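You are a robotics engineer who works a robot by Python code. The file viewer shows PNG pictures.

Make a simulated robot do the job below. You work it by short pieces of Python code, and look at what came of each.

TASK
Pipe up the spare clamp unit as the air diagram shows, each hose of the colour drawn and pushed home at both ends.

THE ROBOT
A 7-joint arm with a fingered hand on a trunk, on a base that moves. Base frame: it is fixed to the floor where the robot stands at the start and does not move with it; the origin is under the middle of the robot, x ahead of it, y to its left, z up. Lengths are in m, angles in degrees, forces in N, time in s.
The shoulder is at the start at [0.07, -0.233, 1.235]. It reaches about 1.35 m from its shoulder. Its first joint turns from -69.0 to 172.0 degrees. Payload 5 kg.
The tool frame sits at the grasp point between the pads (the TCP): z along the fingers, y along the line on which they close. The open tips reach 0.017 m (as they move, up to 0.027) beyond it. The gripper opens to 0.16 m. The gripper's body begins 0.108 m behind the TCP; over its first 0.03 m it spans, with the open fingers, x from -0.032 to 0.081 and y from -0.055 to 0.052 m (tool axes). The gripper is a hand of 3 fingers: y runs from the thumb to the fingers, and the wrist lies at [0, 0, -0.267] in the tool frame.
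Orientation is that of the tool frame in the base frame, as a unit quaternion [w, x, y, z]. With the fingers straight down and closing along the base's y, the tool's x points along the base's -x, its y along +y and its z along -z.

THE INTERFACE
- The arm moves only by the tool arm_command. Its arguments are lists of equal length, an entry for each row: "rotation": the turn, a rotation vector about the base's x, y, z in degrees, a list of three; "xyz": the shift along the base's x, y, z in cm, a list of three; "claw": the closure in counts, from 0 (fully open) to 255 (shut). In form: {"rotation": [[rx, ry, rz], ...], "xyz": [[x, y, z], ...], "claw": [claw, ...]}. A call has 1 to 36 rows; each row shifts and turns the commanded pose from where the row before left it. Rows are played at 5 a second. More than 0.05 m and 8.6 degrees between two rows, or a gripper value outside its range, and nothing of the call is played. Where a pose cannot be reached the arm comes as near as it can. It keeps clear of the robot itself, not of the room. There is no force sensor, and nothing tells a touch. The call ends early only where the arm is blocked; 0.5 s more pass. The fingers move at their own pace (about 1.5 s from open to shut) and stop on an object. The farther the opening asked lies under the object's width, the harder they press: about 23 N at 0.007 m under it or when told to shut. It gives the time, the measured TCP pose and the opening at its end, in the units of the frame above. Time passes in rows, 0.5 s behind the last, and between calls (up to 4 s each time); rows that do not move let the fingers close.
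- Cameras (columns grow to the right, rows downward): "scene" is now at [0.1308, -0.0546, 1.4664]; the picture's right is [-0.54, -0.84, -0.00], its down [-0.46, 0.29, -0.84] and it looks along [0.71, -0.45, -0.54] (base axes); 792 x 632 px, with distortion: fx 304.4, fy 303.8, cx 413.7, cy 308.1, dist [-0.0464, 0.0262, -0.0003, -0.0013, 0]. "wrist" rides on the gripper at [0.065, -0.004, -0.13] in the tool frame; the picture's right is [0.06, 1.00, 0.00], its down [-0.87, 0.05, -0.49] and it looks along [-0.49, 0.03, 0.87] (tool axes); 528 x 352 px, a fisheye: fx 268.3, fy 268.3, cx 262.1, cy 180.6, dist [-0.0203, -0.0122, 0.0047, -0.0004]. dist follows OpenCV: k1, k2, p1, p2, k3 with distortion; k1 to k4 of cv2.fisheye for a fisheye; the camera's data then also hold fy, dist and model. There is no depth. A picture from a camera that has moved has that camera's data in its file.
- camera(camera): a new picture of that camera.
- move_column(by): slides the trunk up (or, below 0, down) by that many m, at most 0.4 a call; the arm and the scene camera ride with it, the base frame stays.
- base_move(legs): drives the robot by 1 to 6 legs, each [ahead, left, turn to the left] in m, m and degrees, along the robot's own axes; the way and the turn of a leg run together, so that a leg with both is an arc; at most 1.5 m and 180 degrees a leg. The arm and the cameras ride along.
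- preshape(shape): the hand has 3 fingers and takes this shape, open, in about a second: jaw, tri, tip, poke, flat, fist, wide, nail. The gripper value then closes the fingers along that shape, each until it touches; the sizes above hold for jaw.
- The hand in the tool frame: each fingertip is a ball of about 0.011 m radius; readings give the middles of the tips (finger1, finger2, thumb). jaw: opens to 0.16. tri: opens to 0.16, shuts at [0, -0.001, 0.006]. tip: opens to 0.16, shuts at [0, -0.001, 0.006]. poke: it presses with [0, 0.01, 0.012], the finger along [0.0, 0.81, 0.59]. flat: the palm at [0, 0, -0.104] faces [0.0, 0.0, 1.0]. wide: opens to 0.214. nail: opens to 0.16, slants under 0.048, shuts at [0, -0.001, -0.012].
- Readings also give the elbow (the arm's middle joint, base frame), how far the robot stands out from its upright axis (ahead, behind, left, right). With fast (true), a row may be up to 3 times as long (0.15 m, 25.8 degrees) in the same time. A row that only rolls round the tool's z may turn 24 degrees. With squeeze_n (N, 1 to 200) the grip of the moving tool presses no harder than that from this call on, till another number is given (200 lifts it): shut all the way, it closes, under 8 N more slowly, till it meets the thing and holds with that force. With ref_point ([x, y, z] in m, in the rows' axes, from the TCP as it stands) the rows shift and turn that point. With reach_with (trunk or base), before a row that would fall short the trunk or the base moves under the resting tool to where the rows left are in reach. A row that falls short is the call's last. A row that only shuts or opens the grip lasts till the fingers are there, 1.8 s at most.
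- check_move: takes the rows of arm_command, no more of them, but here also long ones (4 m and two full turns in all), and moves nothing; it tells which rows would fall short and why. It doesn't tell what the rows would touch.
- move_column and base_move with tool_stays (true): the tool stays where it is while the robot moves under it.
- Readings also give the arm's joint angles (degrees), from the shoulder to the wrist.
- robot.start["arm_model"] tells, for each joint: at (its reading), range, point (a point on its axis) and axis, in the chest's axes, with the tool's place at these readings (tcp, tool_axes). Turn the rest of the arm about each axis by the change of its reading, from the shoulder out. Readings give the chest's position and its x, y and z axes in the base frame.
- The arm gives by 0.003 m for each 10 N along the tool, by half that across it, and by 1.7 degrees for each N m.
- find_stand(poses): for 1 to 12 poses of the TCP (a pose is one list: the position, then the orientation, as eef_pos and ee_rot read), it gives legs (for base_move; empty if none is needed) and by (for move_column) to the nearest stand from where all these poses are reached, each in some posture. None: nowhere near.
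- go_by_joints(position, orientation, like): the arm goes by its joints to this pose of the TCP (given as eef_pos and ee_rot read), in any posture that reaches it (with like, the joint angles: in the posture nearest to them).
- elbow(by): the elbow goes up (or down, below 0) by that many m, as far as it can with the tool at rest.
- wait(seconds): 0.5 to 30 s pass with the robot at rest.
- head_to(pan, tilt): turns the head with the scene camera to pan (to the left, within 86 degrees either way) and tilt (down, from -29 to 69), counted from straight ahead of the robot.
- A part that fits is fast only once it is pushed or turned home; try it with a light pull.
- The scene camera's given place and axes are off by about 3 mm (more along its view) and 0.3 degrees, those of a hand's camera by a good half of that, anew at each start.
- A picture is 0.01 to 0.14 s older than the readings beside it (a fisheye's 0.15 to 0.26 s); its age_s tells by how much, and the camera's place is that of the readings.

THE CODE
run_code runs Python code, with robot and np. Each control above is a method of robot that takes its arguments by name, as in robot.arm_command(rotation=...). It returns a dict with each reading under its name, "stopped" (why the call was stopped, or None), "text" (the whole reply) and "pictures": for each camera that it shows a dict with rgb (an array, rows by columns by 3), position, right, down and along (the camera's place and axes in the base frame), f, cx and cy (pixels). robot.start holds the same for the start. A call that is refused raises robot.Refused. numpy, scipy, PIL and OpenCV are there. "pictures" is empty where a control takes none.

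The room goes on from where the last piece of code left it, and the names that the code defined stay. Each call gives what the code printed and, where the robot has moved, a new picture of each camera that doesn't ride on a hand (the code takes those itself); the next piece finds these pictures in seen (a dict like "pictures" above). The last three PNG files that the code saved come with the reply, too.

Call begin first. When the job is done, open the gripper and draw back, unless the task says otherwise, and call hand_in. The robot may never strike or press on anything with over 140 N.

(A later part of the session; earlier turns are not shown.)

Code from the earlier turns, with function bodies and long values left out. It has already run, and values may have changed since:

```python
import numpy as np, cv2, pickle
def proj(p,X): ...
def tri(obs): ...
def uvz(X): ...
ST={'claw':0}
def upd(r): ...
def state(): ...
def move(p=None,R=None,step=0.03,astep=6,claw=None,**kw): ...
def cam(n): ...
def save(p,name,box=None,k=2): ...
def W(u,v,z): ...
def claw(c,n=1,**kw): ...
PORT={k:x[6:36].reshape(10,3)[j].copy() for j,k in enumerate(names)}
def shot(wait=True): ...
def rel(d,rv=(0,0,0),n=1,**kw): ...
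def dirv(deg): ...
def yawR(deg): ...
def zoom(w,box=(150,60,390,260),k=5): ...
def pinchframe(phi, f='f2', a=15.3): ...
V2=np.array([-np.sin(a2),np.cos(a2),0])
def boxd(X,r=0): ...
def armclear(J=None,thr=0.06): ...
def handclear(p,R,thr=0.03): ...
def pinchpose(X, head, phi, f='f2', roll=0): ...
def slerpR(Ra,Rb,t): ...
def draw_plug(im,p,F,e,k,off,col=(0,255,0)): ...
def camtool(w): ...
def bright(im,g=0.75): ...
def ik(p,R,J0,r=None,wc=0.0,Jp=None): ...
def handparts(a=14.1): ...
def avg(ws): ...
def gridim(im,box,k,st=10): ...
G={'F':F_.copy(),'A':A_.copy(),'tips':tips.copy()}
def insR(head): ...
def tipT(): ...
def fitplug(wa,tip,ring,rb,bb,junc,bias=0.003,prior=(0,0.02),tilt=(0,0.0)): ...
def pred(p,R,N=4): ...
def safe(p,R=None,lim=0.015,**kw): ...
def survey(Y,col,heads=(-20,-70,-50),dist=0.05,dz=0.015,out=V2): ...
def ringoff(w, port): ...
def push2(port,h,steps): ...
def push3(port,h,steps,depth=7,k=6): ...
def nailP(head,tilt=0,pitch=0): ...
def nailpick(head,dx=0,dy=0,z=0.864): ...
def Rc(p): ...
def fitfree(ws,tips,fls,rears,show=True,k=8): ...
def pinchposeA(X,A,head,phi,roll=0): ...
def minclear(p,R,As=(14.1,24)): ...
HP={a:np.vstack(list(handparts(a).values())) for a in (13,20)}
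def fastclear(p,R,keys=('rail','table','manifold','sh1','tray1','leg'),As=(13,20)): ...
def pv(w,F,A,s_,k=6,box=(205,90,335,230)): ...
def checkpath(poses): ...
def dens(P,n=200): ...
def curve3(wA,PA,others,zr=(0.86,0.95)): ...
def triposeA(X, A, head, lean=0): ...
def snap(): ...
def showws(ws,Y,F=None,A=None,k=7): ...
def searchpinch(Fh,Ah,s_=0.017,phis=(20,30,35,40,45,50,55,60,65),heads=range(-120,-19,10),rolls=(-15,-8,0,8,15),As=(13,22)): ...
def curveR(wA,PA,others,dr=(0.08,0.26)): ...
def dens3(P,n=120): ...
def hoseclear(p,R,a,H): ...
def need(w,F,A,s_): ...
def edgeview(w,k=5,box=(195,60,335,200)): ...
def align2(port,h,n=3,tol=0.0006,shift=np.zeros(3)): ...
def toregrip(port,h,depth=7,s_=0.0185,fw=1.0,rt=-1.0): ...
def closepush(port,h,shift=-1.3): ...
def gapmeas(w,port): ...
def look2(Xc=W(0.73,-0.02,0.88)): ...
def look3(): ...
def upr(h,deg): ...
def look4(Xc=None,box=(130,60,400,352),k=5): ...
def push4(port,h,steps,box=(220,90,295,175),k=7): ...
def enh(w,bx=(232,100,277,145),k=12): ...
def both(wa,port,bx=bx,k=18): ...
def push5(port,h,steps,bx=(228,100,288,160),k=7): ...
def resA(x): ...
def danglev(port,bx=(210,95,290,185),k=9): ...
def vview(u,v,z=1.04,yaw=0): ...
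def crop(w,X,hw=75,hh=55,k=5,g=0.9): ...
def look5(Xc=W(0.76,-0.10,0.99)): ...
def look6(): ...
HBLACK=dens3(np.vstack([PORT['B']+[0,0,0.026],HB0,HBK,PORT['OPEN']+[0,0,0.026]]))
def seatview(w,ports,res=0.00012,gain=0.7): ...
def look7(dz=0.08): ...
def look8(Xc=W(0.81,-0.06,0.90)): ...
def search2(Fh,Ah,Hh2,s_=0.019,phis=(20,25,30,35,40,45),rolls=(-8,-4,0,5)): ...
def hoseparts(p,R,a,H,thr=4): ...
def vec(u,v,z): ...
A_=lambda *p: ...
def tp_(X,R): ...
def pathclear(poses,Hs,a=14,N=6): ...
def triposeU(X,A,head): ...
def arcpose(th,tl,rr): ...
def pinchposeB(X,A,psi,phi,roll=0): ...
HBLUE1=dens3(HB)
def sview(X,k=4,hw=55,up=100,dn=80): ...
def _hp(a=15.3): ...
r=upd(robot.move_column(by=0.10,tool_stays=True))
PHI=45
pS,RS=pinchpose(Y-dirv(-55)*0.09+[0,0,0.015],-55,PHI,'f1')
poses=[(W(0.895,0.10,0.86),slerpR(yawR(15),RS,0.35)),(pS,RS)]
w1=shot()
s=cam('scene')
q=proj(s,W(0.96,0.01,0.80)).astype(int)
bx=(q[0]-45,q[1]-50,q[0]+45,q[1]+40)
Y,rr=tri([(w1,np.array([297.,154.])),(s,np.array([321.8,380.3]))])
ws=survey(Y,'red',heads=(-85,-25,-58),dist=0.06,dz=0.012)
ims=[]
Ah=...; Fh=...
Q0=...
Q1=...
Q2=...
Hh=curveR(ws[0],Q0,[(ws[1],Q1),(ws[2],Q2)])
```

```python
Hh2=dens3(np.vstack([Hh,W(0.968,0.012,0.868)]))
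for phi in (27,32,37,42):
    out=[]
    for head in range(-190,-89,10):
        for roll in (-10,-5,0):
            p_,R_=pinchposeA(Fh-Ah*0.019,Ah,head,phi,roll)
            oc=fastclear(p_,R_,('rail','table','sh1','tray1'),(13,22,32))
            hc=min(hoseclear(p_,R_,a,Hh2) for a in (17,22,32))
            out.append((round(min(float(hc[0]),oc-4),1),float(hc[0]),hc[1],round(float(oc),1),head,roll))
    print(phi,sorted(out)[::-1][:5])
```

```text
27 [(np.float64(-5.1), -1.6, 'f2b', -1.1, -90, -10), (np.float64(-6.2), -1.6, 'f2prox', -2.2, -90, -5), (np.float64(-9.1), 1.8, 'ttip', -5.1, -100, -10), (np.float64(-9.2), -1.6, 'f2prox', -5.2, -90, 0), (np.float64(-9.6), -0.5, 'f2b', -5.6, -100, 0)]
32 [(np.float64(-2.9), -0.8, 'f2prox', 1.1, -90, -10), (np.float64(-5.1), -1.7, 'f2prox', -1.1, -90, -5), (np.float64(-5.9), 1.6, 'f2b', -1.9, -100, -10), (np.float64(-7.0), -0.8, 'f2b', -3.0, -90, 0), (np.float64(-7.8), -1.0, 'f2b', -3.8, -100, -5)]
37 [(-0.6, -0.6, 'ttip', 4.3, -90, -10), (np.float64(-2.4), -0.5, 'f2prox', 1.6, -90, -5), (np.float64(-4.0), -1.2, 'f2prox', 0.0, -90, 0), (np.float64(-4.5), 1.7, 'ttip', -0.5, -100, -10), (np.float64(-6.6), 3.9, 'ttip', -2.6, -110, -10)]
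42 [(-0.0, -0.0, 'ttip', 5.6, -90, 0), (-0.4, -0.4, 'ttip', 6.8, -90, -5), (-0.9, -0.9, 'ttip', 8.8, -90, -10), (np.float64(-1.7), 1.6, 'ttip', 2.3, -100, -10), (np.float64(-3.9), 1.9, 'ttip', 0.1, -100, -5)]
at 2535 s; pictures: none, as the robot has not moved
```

```python
def partclear(p,R,a,keys=('rail','table','sh1','tray1')):
    out={}
    for nm,v in handparts(a).items():
        for k_,d in boxd(p+v@R.T).items():
            if k_ in keys and d<0.010: out[nm+':'+k_]=round(d*1e3,1)
    return out
for phi in (30,40,50):
  for head in (-100,-120,-140,-160):
    p_,R_=pinchposeA(Fh-Ah*0.019,Ah,head,phi,-5)
    print(phi,head,uvz(R_[:,2]).round(2),partclear(p_,R_,22),{k_:(float(v[0]),float(v[1])) for k_,v in hoseparts(p_,R_,17,Hh2).items()})
```

```text
30 -100 [-0.1  -0.49 -0.87] {'f2mj:rail': 0.0, 'f2prox:rail': 0.0} {'f2b': (-1.5, 0.848), 'ttip': (2.0, 0.737), 'f2prox': (-0.5, 0.833)}
30 -120 [-0.25 -0.42 -0.87] {'f2mj:rail': 0.0, 'f2b:table': 6.1, 'f1prox:rail': 5.3, 'f2prox:table': 3.9, 'f2prox:rail': 0.0} {'f2b': (1.5, 0.847), 'f2prox': (2.9, 0.833)}
30 -140 [-0.38 -0.29 -0.88] {'f1b:table': 5.9, 'f1b:rail': 3.9, 'f2mj:rail': 0.0, 'f2b:table': 0.0, 'f2b:rail': 1.1, 'palm:table': 1.3, 'f1prox:rail': 0.0, 'f2prox:table': 1.5, 'f2prox:rail': 0.0} {'f2tip': (-1.5, 0.742)}
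30 -160 [-0.45 -0.13 -0.88] {'f1b:table': 4.0, 'f1b:rail': 0.0, 'f2mj:rail': 0.0, 'f2b:table': 0.0, 'f2b:rail': 0.0, 'palm:table': 0.0, 'palm:rail': 0.0, 'cam:table': 2.6, 'cam:rail': 7.0, 'f1prox:rail': 0.0, 'f2prox:table': 1.7, 'f2prox:rail': 0.0} {'f2tip': (-1.3, 0.755)}
40 -100 [-0.12 -0.63 -0.77] {'f2mj:rail': 2.1} {'ttip': (1.9, 0.737), 'f2prox': (1.5, 0.838)}
40 -120 [-0.32 -0.54 -0.78] {'f2mj:rail': 0.0, 'f2prox:rail': 0.0} {'f2tip': (3.7, 0.75), 'f2prox': (3.0, 0.837)}
40 -140 [-0.48 -0.39 -0.78] {'f2mj:rail': 0.0, 'f2b:table': 6.6, 'f1prox:rail': 1.8, 'f2prox:table': 6.6, 'f2prox:rail': 0.0} {'f2tip': (-1.7, 0.755)}
40 -160 [-0.58 -0.19 -0.79] {'f1b:rail': 0.0, 'f2mj:rail': 0.0, 'f2b:table': 0.0, 'f2b:rail': 0.0, 'palm:table': 0.0, 'palm:rail': 0.0, 'f1prox:rail': 0.0, 'f2prox:table': 4.7, 'f2prox:rail': 0.0} {'f2tip': (-1.1, 0.741)}
50 -100 [-0.14 -0.75 -0.64] {} {'ttip': (1.8, 0.737)}
50 -120 [-0.38 -0.65 -0.65] {'f2mj:rail': 0.7, 'f2prox:rail': 9.4} {'f2tip': (3.5, 0.755)}
50 -140 [-0.58 -0.47 -0.66] {'f2mj:rail': 0.0, 'f2prox:rail': 0.0} {'f2tip': (-1.4, 0.759)}
50 -160 [-0.7  -0.24 -0.67] {'f1b:rail': 0.0, 'f2mj:rail': 0.0, 'f2b:table': 4.7, 'f2b:rail': 0.8, 'palm:table': 2.7, 'palm:rail': 0.0, 'f1prox:rail': 0.0, 'f2prox:rail': 0.0} {'f2tip': (-1.4, 0.764), 'f2nail': (3.3, 0.742)}
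at 2535 s; pictures: none, as the robot has not moved
```

```python
for phi in (36,40,44,48,52):
    out=[]
    for head in range(-120,-94,4):
        for roll in (-20,-16,-12,-8):
            p_,R_=pinchposeA(Fh-Ah*0.019,Ah,head,phi,roll)
            oc=fastclear(p_,R_,('rail','table','sh1','tray1'),(15,22,28))
            hc=min(hoseclear(p_,R_,a,Hh2) for a in (17,22))
            out.append((round(min(float(hc[0]),float(oc)-3),1),float(hc[0]),hc[1],round(float(oc),1),head,roll))
    print(phi,sorted(out)[::-1][:4])
```

```text
Traceback (most recent call last):
  File "code488", line 6, in <module>
    oc=fastclear(p_,R_,('rail','table','sh1','tray1'),(15,22,28))
  File "code221", line 5, in fastclear
    P=p+HP[a]@R.T
        ~~^^^
KeyError: 15
at 2535 s; pictures: none, as the robot has not moved
```

```python
print(HP.keys())
for phi in (36,40,44,48,52):
    out=[]
    for head in range(-120,-94,4):
        for roll in (-20,-16,-12,-8):
            p_,R_=pinchposeA(Fh-Ah*0.019,Ah,head,phi,roll)
            oc=fastclear(p_,R_,('rail','table','sh1','tray1'),(13,22,32))
            hc=min(hoseclear(p_,R_,a,Hh2) for a in (17,22))
            out.append((round(min(float(hc[0]),float(oc)-3),1),float(hc[0]),hc[1],round(float(oc),1),head,roll))
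    print(phi,sorted(out)[::-1][:4])
```

```text
dict_keys([13, 20, 14, 22, 25, 32])
36 [(1.3, 1.3, 'ttip', 5.5, -100, -20), (0.4, 0.4, 'ttip', 7.4, -96, -20), (0.4, 0.4, 'ttip', 5.1, -96, -16), (-0.2, 2.3, 'ttip', 2.8, -104, -20)]
40 [(2.3, 2.3, 'ttip', 5.8, -104, -20), (1.5, 3.2, 'ttip', 4.5, -108, -20), (1.3, 1.3, 'ttip', 8.6, -100, -20), (1.3, 1.3, 'ttip', 5.0, -100, -16)]
44 [(3.2, 3.2, 'ttip', 6.7, -108, -20), (2.4, 4.1, 'ttip', 5.4, -112, -20), (2.3, 2.3, 'ttip', 9.0, -104, -20), (2.3, 2.3, 'ttip', 5.5, -104, -16)]
48 [(4.0, 4.0, 'ttip', 8.0, -112, -20), (3.1, 3.2, 'ttip', 6.1, -108, -16), (3.1, 3.1, 'ttip', 9.5, -108, -20), (3.0, 4.5, 'ttip', 6.0, -116, -20)]
52 [(4.5, 4.5, 'ttip', 9.4, -116, -20), (4.2, 5.0, 'ttip', 7.2, -120, -20), (4.0, 4.0, 'ttip', 10.5, -112, -20), (4.0, 4.0, 'ttip', 7.1, -112, -16)]
at 2535 s; pictures: none, as the robot has not moved
```

```python
PHI=38; c,e,l,n=pinchframe(PHI,'f1'); SS=0.018
pP,RP=pinchposeA(Fh-Ah*SS,Ah,-102,PHI,-19)
print(uvz(RP[:,2]),[round(fastclear(pP,RP,('rail','table','sh1','tray1'),(a,)),1) for a in (13,22,25,32)],[hoseparts(pP,RP,a,Hh2,6) for a in (14,17,22,26)],partclear(pP,RP,22))
back=dirv(85)
poses=[(pP+back*0.07,RP),(pP+back*0.02,RP),(pP,RP)]
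print(checkpath(poses),pathclear(poses,[Hh2],a=26)); J=np.array(ST['r']['joint angles'])
for t in (0.25,0.5,0.75,1): J,er=ik(ST['p']+(poses[0][0]-ST['p'])*t,slerpR(ST['R'],RP,t),J)
print(J.round(0),er,armclear(J,0.08)); J,er=ik(pP,RP,J); print(J.round(0),er,armclear(J,0.08))
```

```text
[-0.322  -0.5606 -0.7629] [np.float64(9.0), np.float64(7.1), np.float64(6.6), np.float64(5.6)] [{'ttip': (np.float64(-0.6), np.float64(0.737))}, {'ttip': (np.float64(1.7), np.float64(0.737))}, {}, {}] {'f2mj:rail': 8.9, 'f2prox:rail': 7.1}
would fall short: row 6 (row 6: joint 6 at its end (1 is at the shoulder); short by 0.003 m and 3.0 degrees; another posture of the arm reaches the last pose; with reach_with the robot looks for a place from which the rows are in reach) [(np.float64(29.1), 'f2nail'), (np.float64(9.7), 'f2tip'), (np.float64(9.5), 'ttip')]
[  36.   21.  -87.  119.    0. -115.   26.] 8.349911168792422 {}
[  36.   20.  -81.  113.    1. -113.   19.] 5.6489292083620956e-05 {}
at 2535 s; pictures: scene
```

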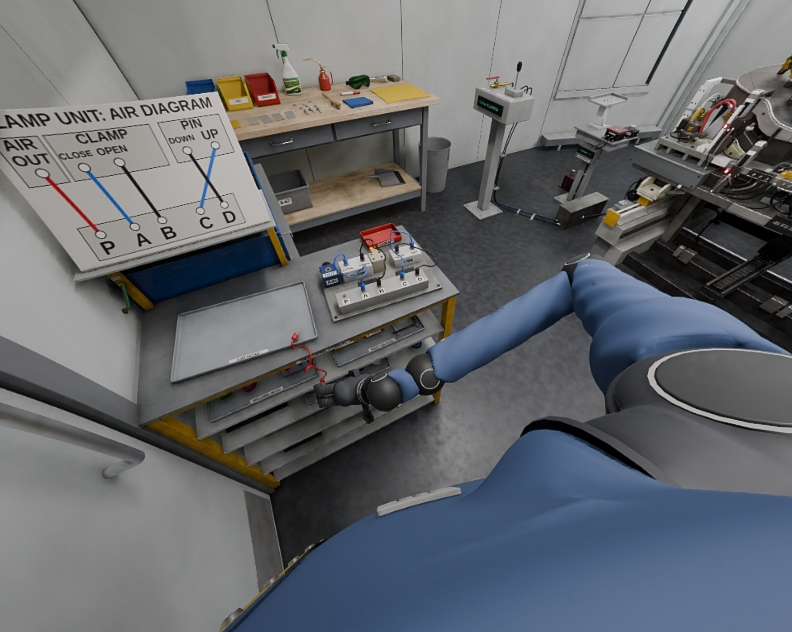

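```python
for dzt in (0,0.1,0.2):
  for J0 in ([36,21,-87,119,0,-115,26],[80,5,-140,120,50,-100,30],[110,10,-140,120,-30,-80,100],[0,10,-40,120,30,-100,0],[100,0,-120,120,-60,-70,120]):
    J,er=ik(poses[0][0]-[0,0,dzt],RP,np.array(J0,float)); J2,er2=ik(pP-[0,0,dzt],RP,J)
    print(dzt,J.round(0),round(er,3),J2.round(0),round(er2,3))
```

```text
0 [  36.   21.  -87.  119.    0. -115.   26.] 8.35 [  36.   20.  -81.  113.    1. -113.   19.] 0.0
0 [  36.   21.  -87.  119.    0. -115.   26.] 8.35 [  36.   20.  -81.  113.    1. -113.   19.] 0.0
0 [  91.  -19. -136.  113.  -84.  -26.  172.] 12.835 [  92.  -16. -138.  109.  -82.  -28.  168.] 0.0
0 [  36.   21.  -87.  119.    0. -115.   26.] 8.35 [  36.   20.  -81.  113.    1. -113.   19.] 0.0
0 [  91.  -19. -136.  113.  -84.  -26.  172.] 12.835 [  92.  -16. -138.  109.  -82.  -28.  168.] 0.0
0.1 [  36.   19.  -93.  109.   -0. -109.   32.] 0.0 [  36.   20.  -87.  105.   -1. -104.   27.] 0.0
0.1 [  50.   14. -117.  107.   43. -112.   10.] 0.005 [  48.   16. -108.  103.   44. -107.    1.] 0.0
0.1 [  80.  -20. -142.  103.  -84.  -33.  172.] 4.413 [  83.  -17. -143.   99.  -79.  -34.  164.] 0.0
0.1 [  37.   19.  -95.  109.    3. -109.   30.] 0.001 [  37.   20.  -89.  104.    3. -104.   25.] 0.0
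0.1 [  80.  -20. -142.  103.  -84.  -33.  172.] 4.413 [  83.  -17. -143.   99.  -79.  -34.  164.] 0.0
0.2 [  36.   17. -100.   98.    2. -100.   36.] 0.0 [ 36.  18. -94.  94.   0. -96.  32.] 0.0
0.2 [  43.   13. -117.   96.   47. -103.    7.] 0.001 [  40.   15. -106.   91.   45.  -97.   -1.] 0.0
0.2 [  69.  -17. -144.   91.  -84.  -42.  166.] 0.001 [  72.  -14. -143.   87.  -77.  -41.  156.] 0.0
0.2 [  38.   17. -105.   98.   17. -100.   27.] 0.001 [ 37.  17. -98.  94.  15. -96.  21.] 0.0
0.2 [  69.  -17. -144.   91.  -84.  -42.  166.] 0.001 [  72.  -14. -143.   87.  -77.  -41.  156.] 0.0
at 2535 s; pictures: none, as the robot has not moved
```

```python
state()
```

```text
at 2536 s; pictures: scene
```

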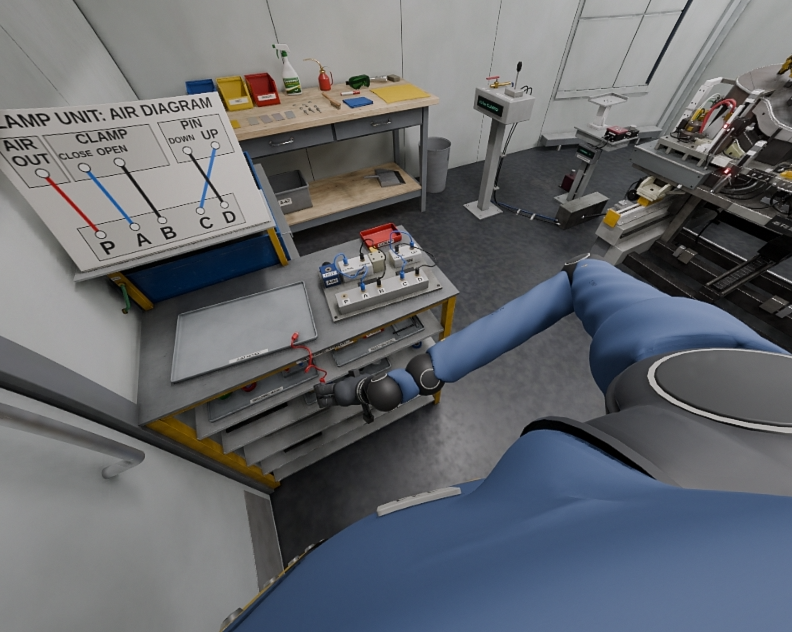

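```python
r=upd(robot.move_column(by=0.15,tool_stays=True)); print(r['joint angles'],r['elbow'],r['trunk travel left (down, up)'] if 'trunk travel left (down, up)' in r else '',ST['p'])
print(armclear(thr=0.1))
PHI=38; c,e,l,n=pinchframe(PHI,'f1')
pP,RP=pinchposeA(Fh-Ah*0.018,Ah,-102,38,-19)
print(checkpath([(pP+dirv(85)*0.07,RP),(pP+dirv(85)*0.02,RP),(pP,RP)]))
print(pred(pP+dirv(85)*0.07,RP))
print(pathclear([(pP+dirv(85)*0.07,RP),(pP+dirv(85)*0.02,RP),(pP,RP)],[Hh2],a=22))
```

```text
[44.3, 39.1, -110.9, 113.5, 23.4, -50.8, -1.7] [0.4304, 0.0907, 1.1483] [-0.88, 0.06] [ 0.9008 -0.2719  0.7488]
{}
every row is in reach
({}, array([  47.,   14., -116.,  102.,   43., -107.,   10.]))
[(np.float64(28.6), 'f2nail'), (np.float64(6.5), 'f2tip'), (np.float64(6.0), 'ttip')]
at 2539 s; pictures: scene
```

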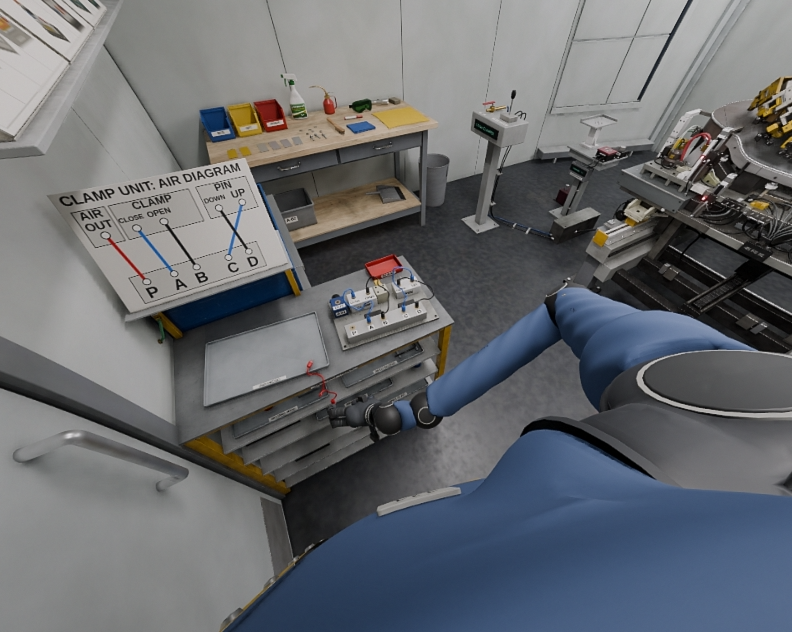

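```python
claw(205)
safe(pP+dirv(85)*0.07,RP,step=0.02,astep=5)
w=shot(); save(pv(w,Fh,Ah,0.018,k=4,box=(160,40,380,260)),'a.png',k=1); save(w['rgb'],'b.png',k=2)
```

```text
claw 205 w 0.0318 [[0.0143, 0.0252, 0.0062], [-0.0153, 0.0272, 0.0065], [0.0002, -0.027, 0.0046]]
at [ 0.9447 -0.2642  0.742 ] err mm [-0.4  0.7 -0.4] deg 0.4 w 0.0326 J [48.8, 12.0, -120.5, 101.4, 50.9, -108.9, 6.2]
need (tool x,y,z) [-46.   31.8  41.5]
at 2543 s; pictures: scene, a.png, b.png
```

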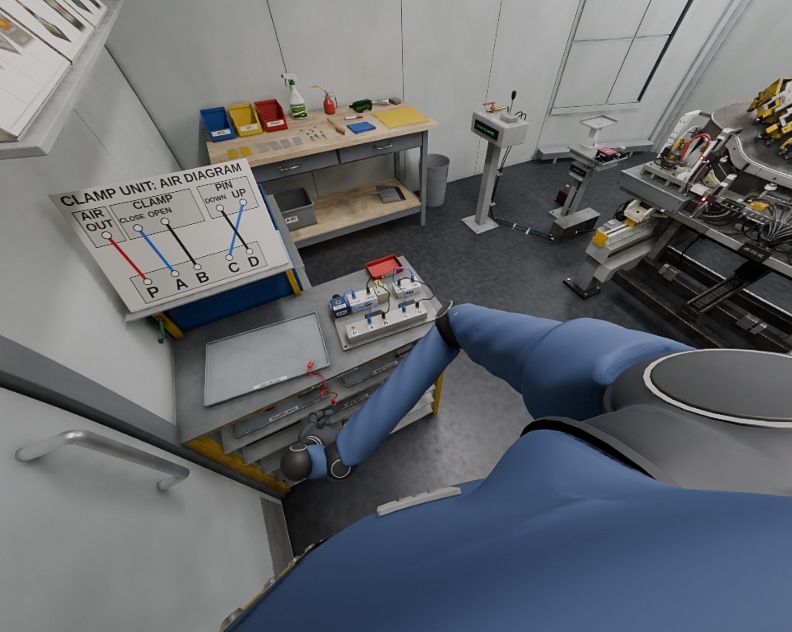

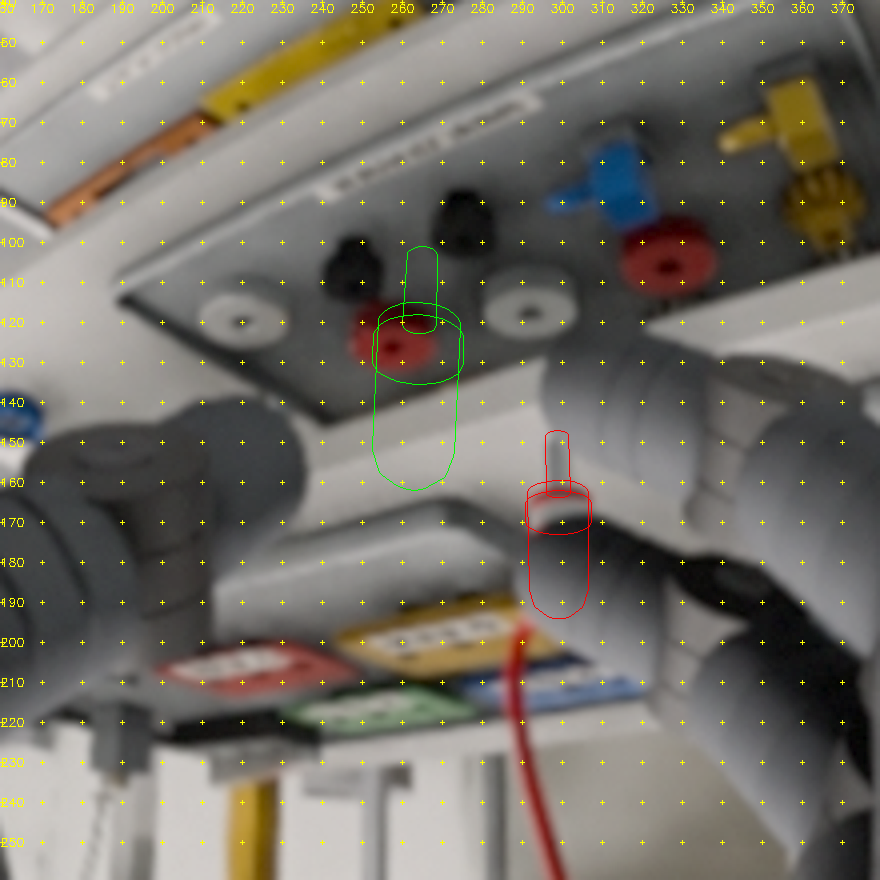

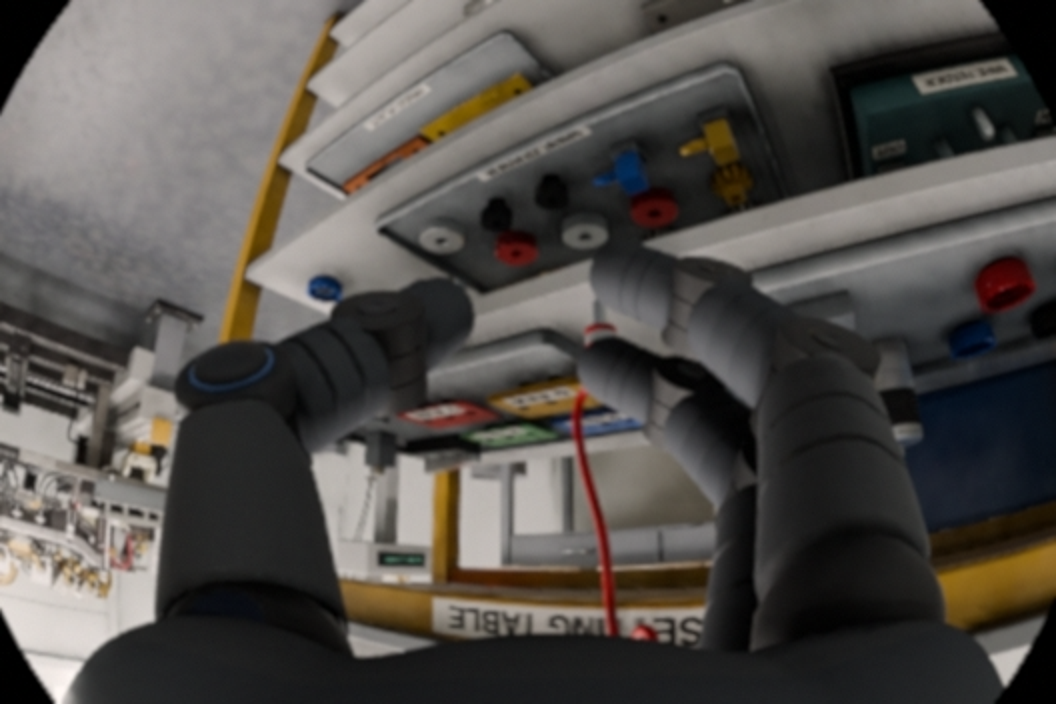

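```python
print(checkpath([(pP+dirv(85)*0.025,RP),(pP,RP)]))
move(pP+dirv(85)*0.025,RP,step=0.01)
w=shot(); save(pv(w,Fh,Ah,0.018,k=6,box=(205,80,335,230)),'a.png',k=1)
for t in (0.02,0.015,0.01,0.005,0):
    print(t,partclear(pP+dirv(85)*t,RP,22),hoseparts(pP+dirv(85)*t,RP,22,Hh2),partclear(pP+dirv(85)*t,RP,13))
```

```text
every row is in reach
at [ 0.9245 -0.3069  0.7427] err mm [-0.5 -1.7  0.3] deg 0.4 w 0.0326 J [47.0, 13.9, -114.6, 98.7, 50.0, -105.2, 0.6]
need (tool x,y,z) [-15.2  10.2  15. ]
0.02 {} {} {}
0.015 {} {} {}
0.01 {} {} {}
0.005 {} {} {}
0 {'f2mj:rail': 8.9, 'f2prox:rail': 7.1} {} {'f2prox:rail': 9.0}
at 2545 s; pictures: scene, a.png
```

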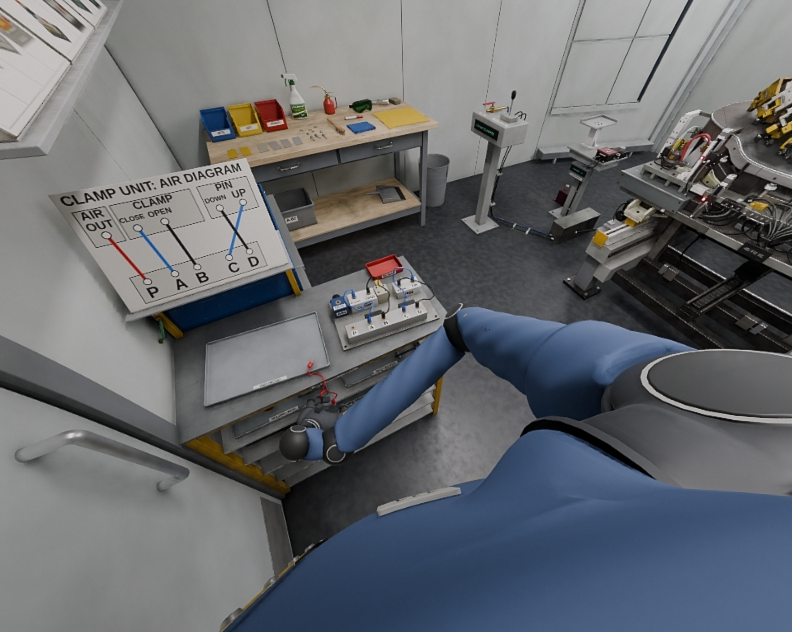

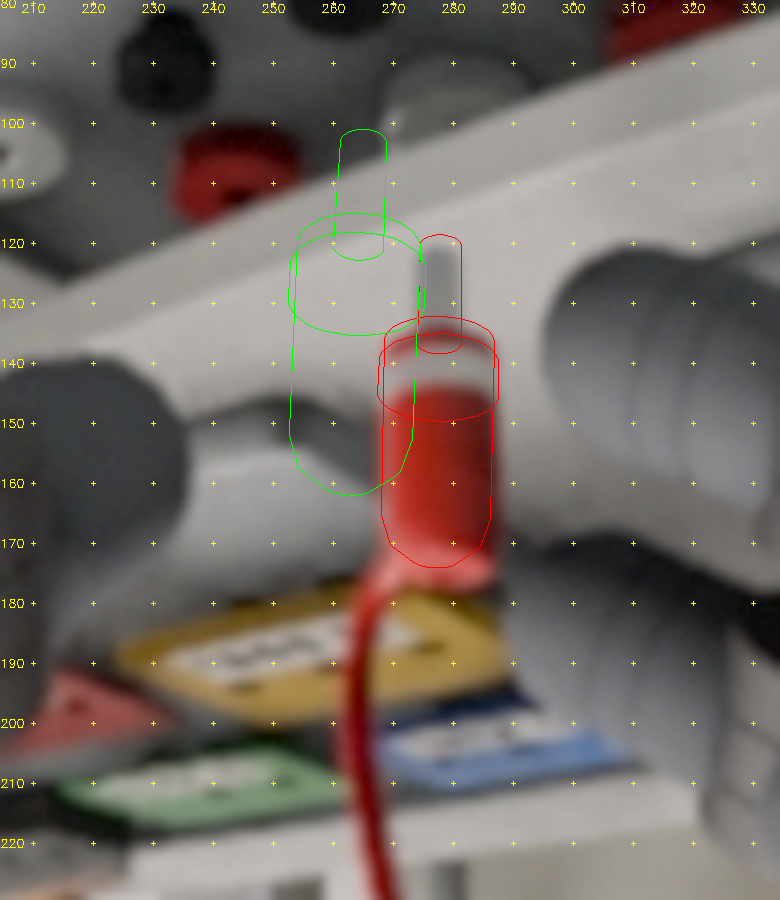

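```python
d=need(w,Fh,Ah,0.018); rel(d*0.6,n=3); w=shot(); a=pv(w,Fh,Ah,0.018,k=6,box=(205,80,335,230))
d=need(w,Fh,Ah,0.018); rel(d,n=3); w=shot(); b=pv(w,Fh,Ah,0.018,k=6,box=(205,80,335,230)); save(np.hstack([a,b]),'a.png',k=1); print(ST['r']['joint angles'])
```

```text
need (tool x,y,z) [-6.6  3.4  7. ]
need (tool x,y,z) [0.1 0.7 0.7]
[45.7, 14.8, -111.1, 97.2, 49.5, -103.2, -2.3]
at 2548 s; pictures: scene, a.png
```

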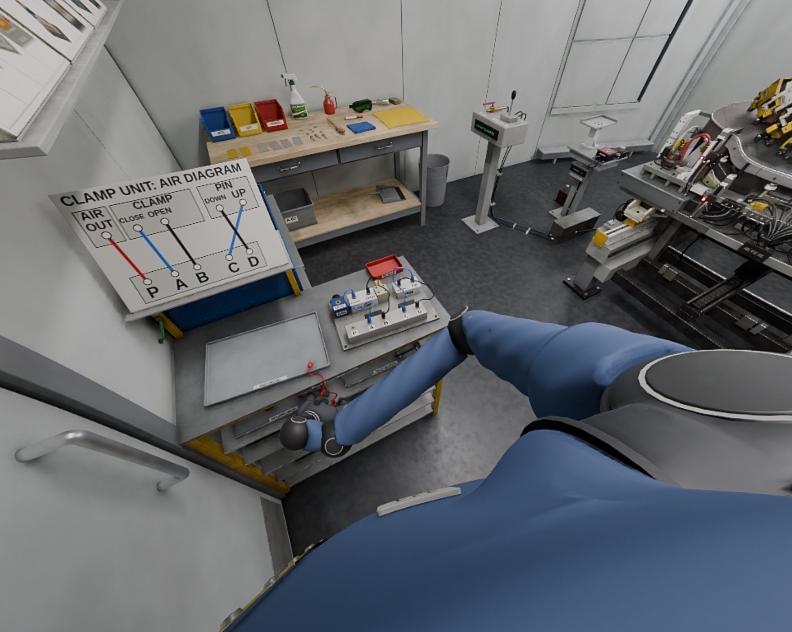

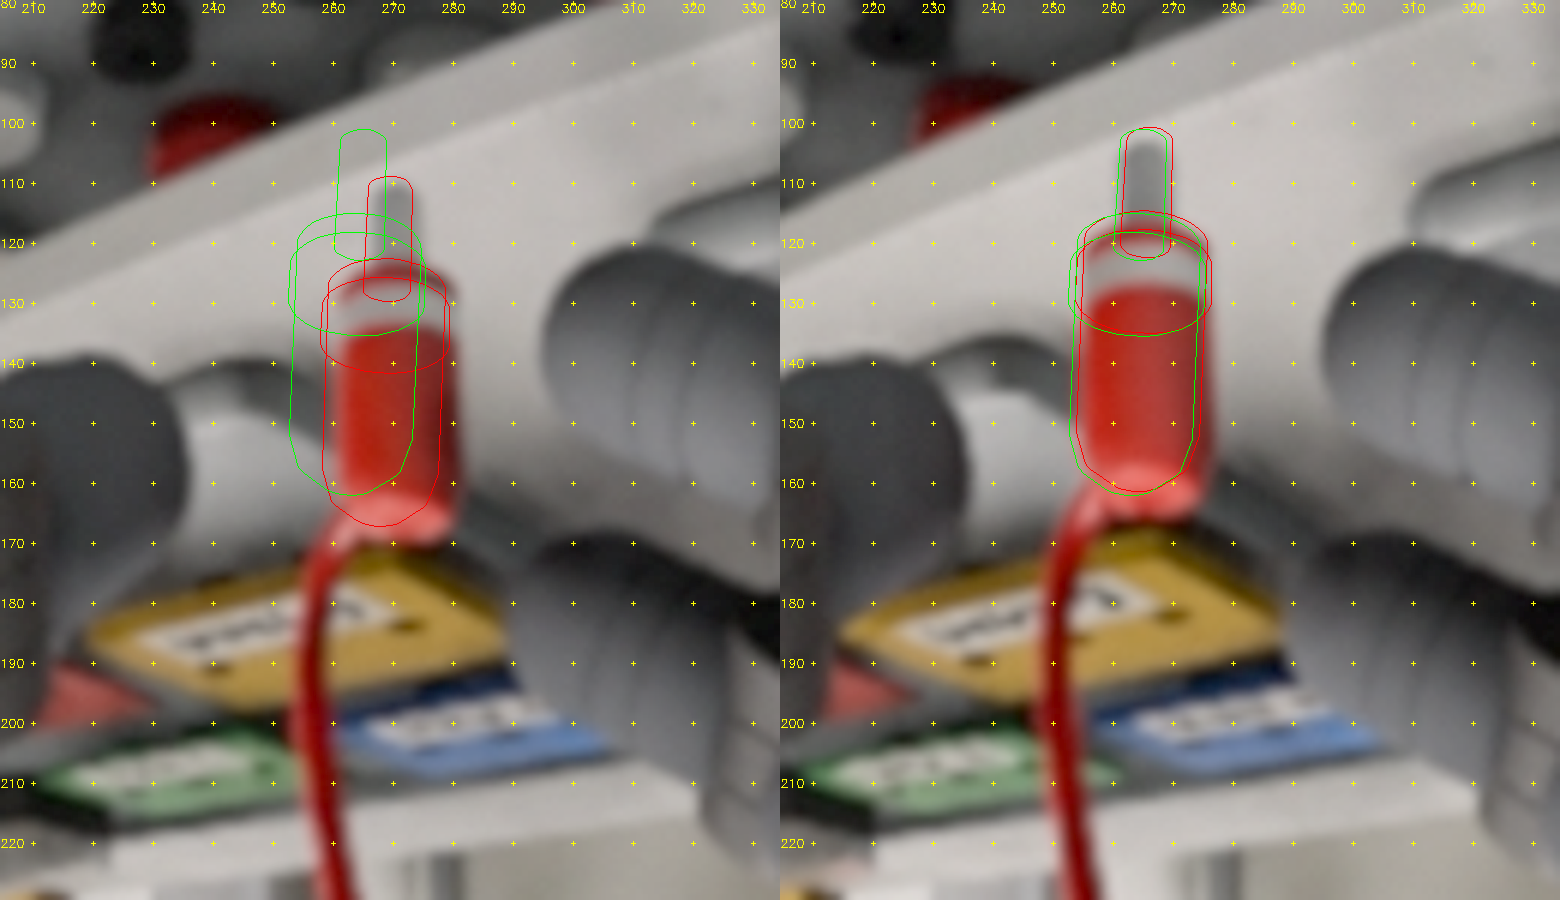

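```python
d=need(w,Fh,Ah,0.018)+np.array([0,0,0.0008]); rel(d,n=1)
ims=[]
claw(218); w=shot(); ims.append(pv(w,Fh,Ah,0.018,k=4,box=(205,80,335,230)))
claw(228,squeeze_n=4); w=shot(); ims.append(pv(w,Fh,Ah,0.018,k=4,box=(205,80,335,230)))
claw(255,n=2,squeeze_n=4); w=shot(); ims.append(pv(w,Fh,Ah,0.018,k=4,box=(205,80,335,230)))
save(np.hstack(ims),'a.png',k=1)
```

```text
claw 218 w 0.0252 [[0.0154, 0.0225, 0.006], [-0.0156, 0.022, 0.0062], [0.0002, -0.024, 0.0054]]
need (tool x,y,z) [ 0.4 -0.8  0.1]
claw 228 w 0.0172 [[0.0155, 0.0194, 0.0065], [-0.0142, 0.0193, 0.0066], [0.0001, -0.0206, 0.0041]]
need (tool x,y,z) [ 0.4 -0.8  0.1]
claw 255 w 0.0032 [[0.015, 0.0129, 0.0063], [-0.0148, 0.0092, 0.0061], [0.0, -0.016, 0.0054]]
need (tool x,y,z) [ 0.4 -0.8  0.1]
at 2554 s; pictures: scene, a.png
```

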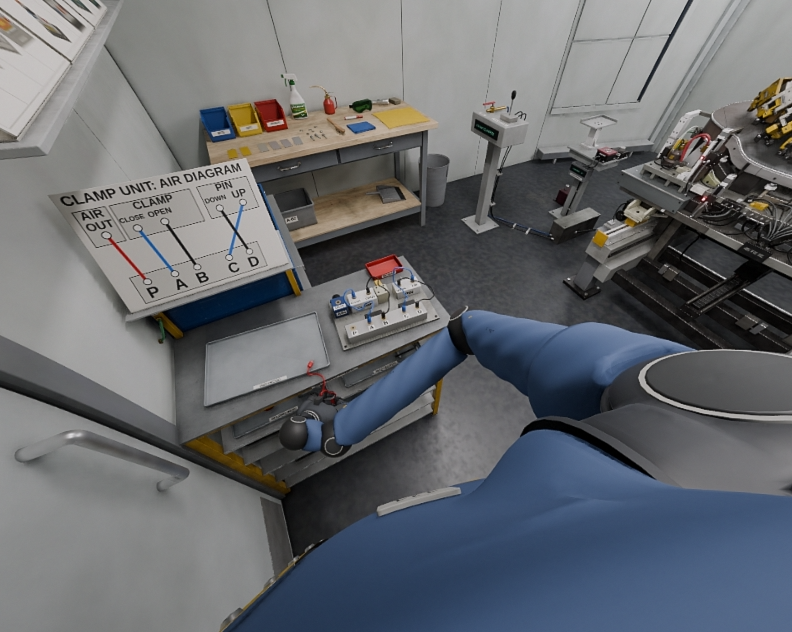

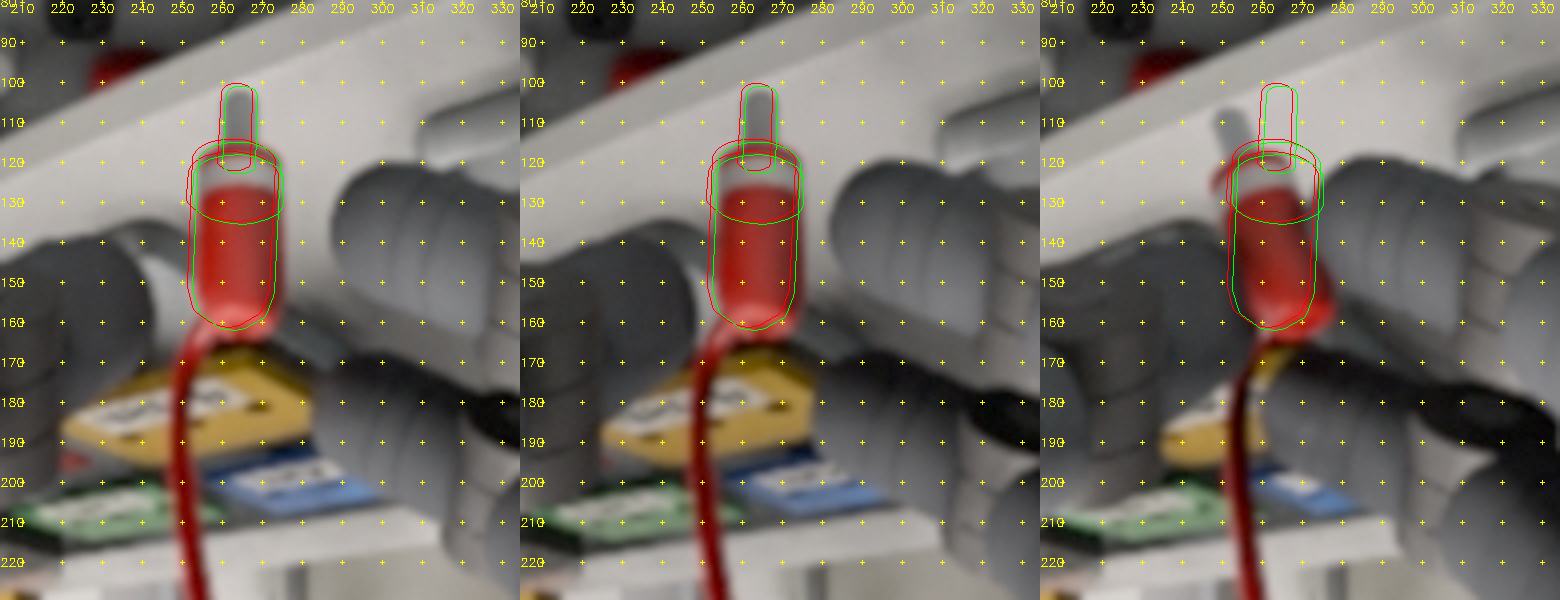

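```python
claw(255,n=2,squeeze_n=7); claw(255,n=2,squeeze_n=11)
wa=avg([shot() for i in range(4)]); box=(230,95,295,175); save(gridim(bright(zoom(wa,box,12),0.7),box,12),'a.png',k=1); save(wa['rgb'].astype(np.uint8),'b.png',k=2)
```

```text
claw 255 w 0.0027 [[0.015, 0.0129, 0.0063], [-0.0146, 0.0073, 0.0049], [0.0001, -0.0129, 0.0042]]
claw 255 w 0.0031 [[0.015, 0.0129, 0.0063], [-0.0149, 0.0038, 0.003], [0.0002, -0.012, 0.0041]]
at 2557 s; pictures: scene, a.png, b.png
```

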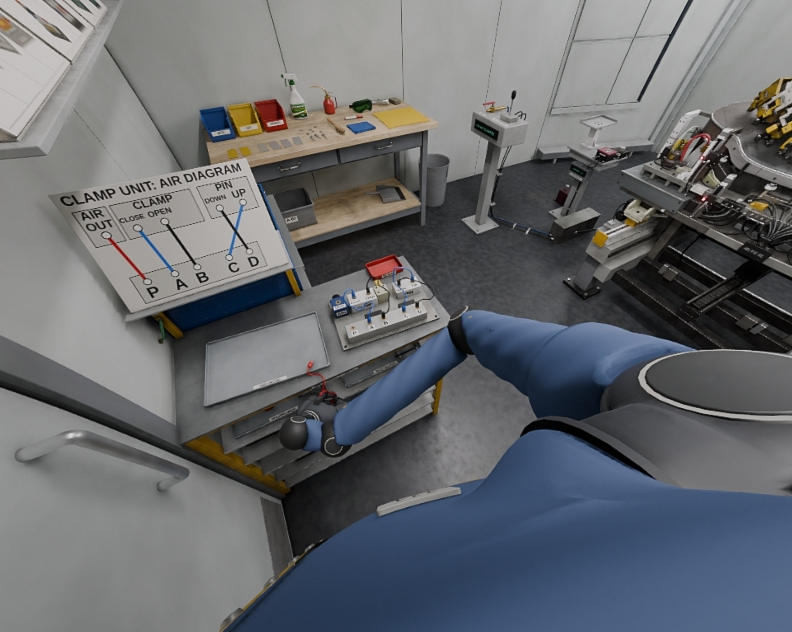

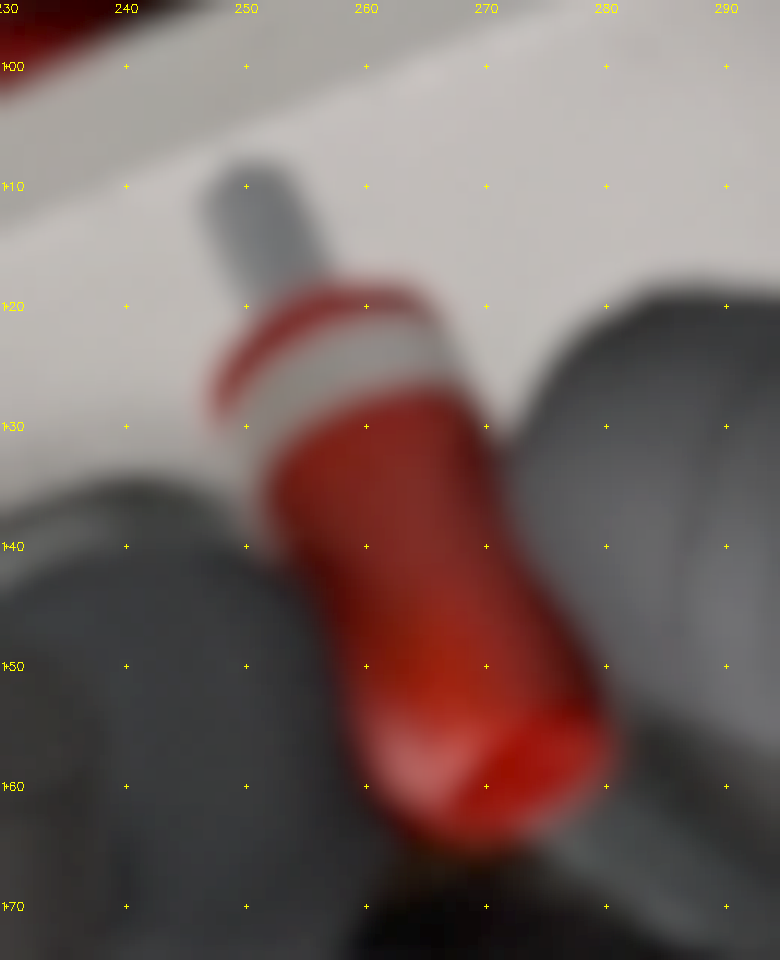

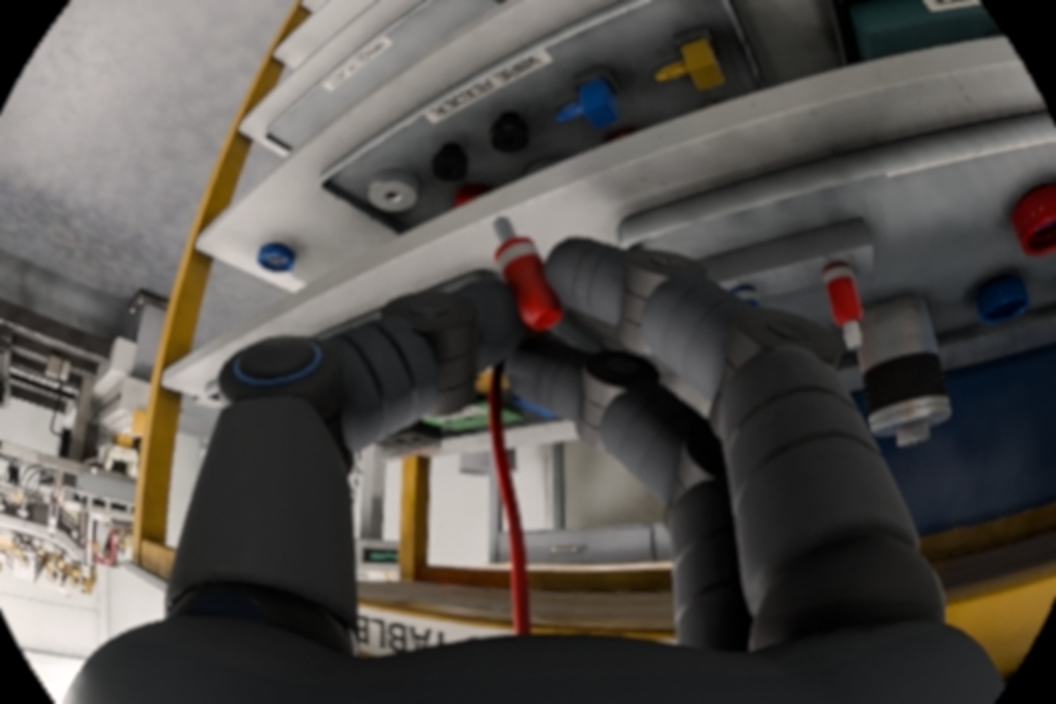

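```python
fitplug(wa,A_((247,110.5),(248.5,108.3),(251,107.7),(253.5,108.7)),A_((247,127),(249,123.5),(253,120),(258,118),(263,118),(265.5,120)),A_((248.3,129),(251,125),(255,122.3),(260,120.7),(265,120.7)),A_((251.3,135),(253,131.5),(257,128.7),(262,127),(266,127)),np.array([270,157.5]),bias=0,prior=(0,2.0))
print('lean from tool z',np.degrees(np.arccos(G['A'][2])))
tp,tR=camtool(wa); im=bright(zoom(wa,box,12),0.7); draw_plug(im,wa,tp+tR@G['F'],tR@G['A'],12,box[:2]); save(gridim(im,box,12),'a.png',k=1)
print(uvz(tR@G['A']), wa['tips'])
```

```text
de,dl,s,tilt_l,tilt_e [ 0.12  0.5  17.47 -2.57 -3.32] rms 0.53 F [ 0.016  -0.005   0.0195] A [ 0.4742 -0.341   0.8117]
lean from tool z 35.73783986492046
[-0.3424  0.0252 -0.9392] [[ 0.015   0.0129  0.0063]
 [-0.0151  0.0041  0.0038]
 [ 0.0002 -0.012   0.0041]]
at 2557 s; pictures: a.png
```

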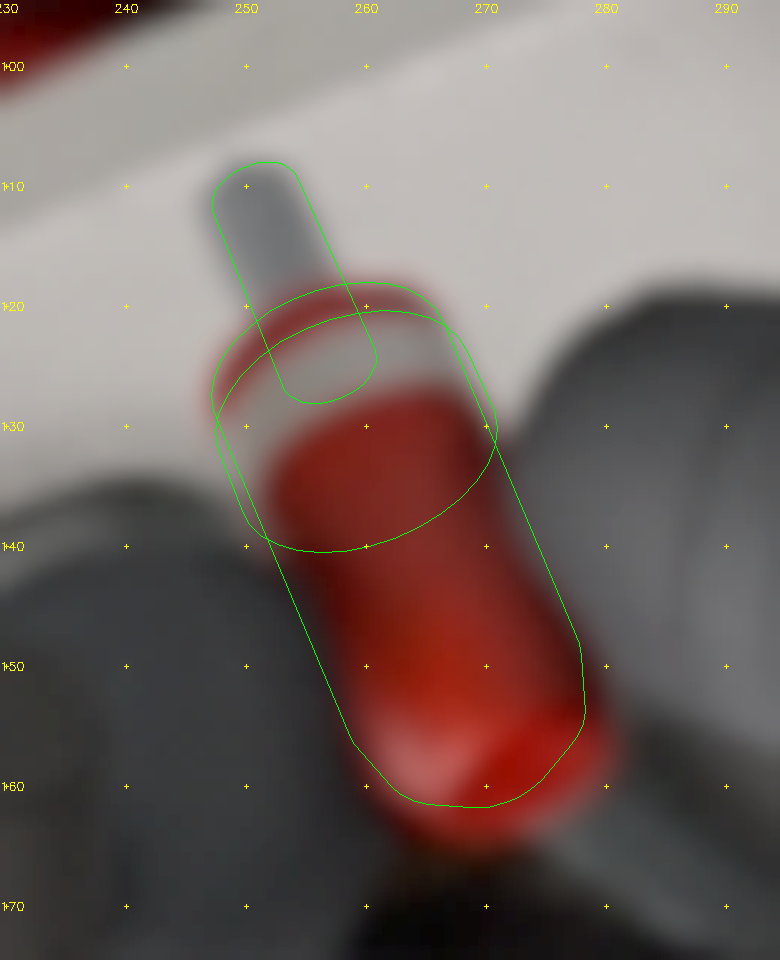

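```python
rel(V2*0.02+np.array([0,0,0.004]),n=3); claw(255,n=2,squeeze_n=15); rel(V2*0.025+np.array([0,0,0.016]),n=3); claw(255,n=2,squeeze_n=20)
w=shot(); tp,tR=camtool(w); im=bright(zoom(w,box,8),0.7); draw_plug(im,w,tp+tR@G['F'],tR@G['A'],8,box[:2]); save(gridim(im,box,8),'a.png',k=1); save(w['rgb'],'b.png',k=2)
print('tip',uvz(tp+tR@tipT()))
J=np.array(ST['r']['joint angles'])
for h in (-40,-25,-10,0,10,20,40,70):
    R_=insR(h); p_=PORT['P']+[0,0,-0.013]-R_@tipT()
    Jx,er=ik(p_,R_,J,wc=1.0)
    print(h,handclear(p_,R_,0.015),hoseclear(p_,R_,13,HBLUE1),hoseclear(p_,R_,22,HBLUE1),hoseclear(p_,R_,22,HBLACK),Jx.round(0),round(er,1))
```

```text
claw 255 w 0.0022 [[0.0151, 0.0141, 0.0071], [-0.0152, 0.0027, 0.0026], [0.0002, -0.012, 0.0041]]
claw 255 w 0.0017 [[0.0147, 0.0139, 0.007], [-0.0147, 0.0018, 0.002], [-0.0005, -0.0116, 0.0028]]
tip [0.957  0.0756 0.7268]
-40 {'manifold': (0.001, 'tnail'), 'plA': (0.003, 'tdj')} (np.float64(-0.3), 'tmj') (np.float64(-0.6), 'tmj') (np.float64(14.5), 'palm') [ 61.  50. -85. 111. -41. -19.  23.] 0.0
-25 {'manifold': (0.001, 'tnail'), 'plA': (0.01, 'tdj')} (np.float64(0.7), 'tprox') (np.float64(-0.2), 'tprox') (np.float64(13.3), 'palm') [ 64.  50. -87. 106. -43.  -7.  10.] 0.0
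-10 {'manifold': (0.001, 'tnail')} (np.float64(8.6), 'tmj') (np.float64(5.2), 'tmj') (np.float64(9.0), 'palm') [ 68.  47. -91. 100. -47.   4.  -2.] 0.0
0 {'manifold': (0.001, 'tnail')} (np.float64(16.4), 'tmj') (np.float64(14.5), 'tmj') (np.float64(3.7), 'cam') [ 75.  45. -99.  97. -46.  13.  -9.] 0.0
10 {'manifold': (0.001, 'tnail')} (np.float64(27.3), 'f1prox') (np.float64(24.3), 'tmj') (np.float64(0.5), 'cam') [ 75.  42. -98.  92. -52.  18. -20.] 0.0
20 {'manifold': (0.001, 'tnail')} (np.float64(21.3), 'f1prox') (np.float64(22.2), 'tmj') (np.float64(3.1), 'cam') [  79.   38. -103.   88.  -55.   25.  -28.] 0.0
40 {'manifold': (0.001, 'tnail')} (np.float64(11.8), 'f1prox') (np.float64(11.6), 'tmj') (np.float64(1.9), 'cam') [  85.   30. -114.   80.  -59.   36.  -47.] 0.0
70 {'manifold': (0.001, 'tnail'), 'plA': (0.01, 'f1dj')} (np.float64(4.6), 'f1mj') (np.float64(1.0), 'f1mj') (np.float64(12.9), 'cam') [  91.   15. -129.   71.  -66.   47.  -77.] 0.0
at 2561 s; pictures: scene, a.png, b.png
```

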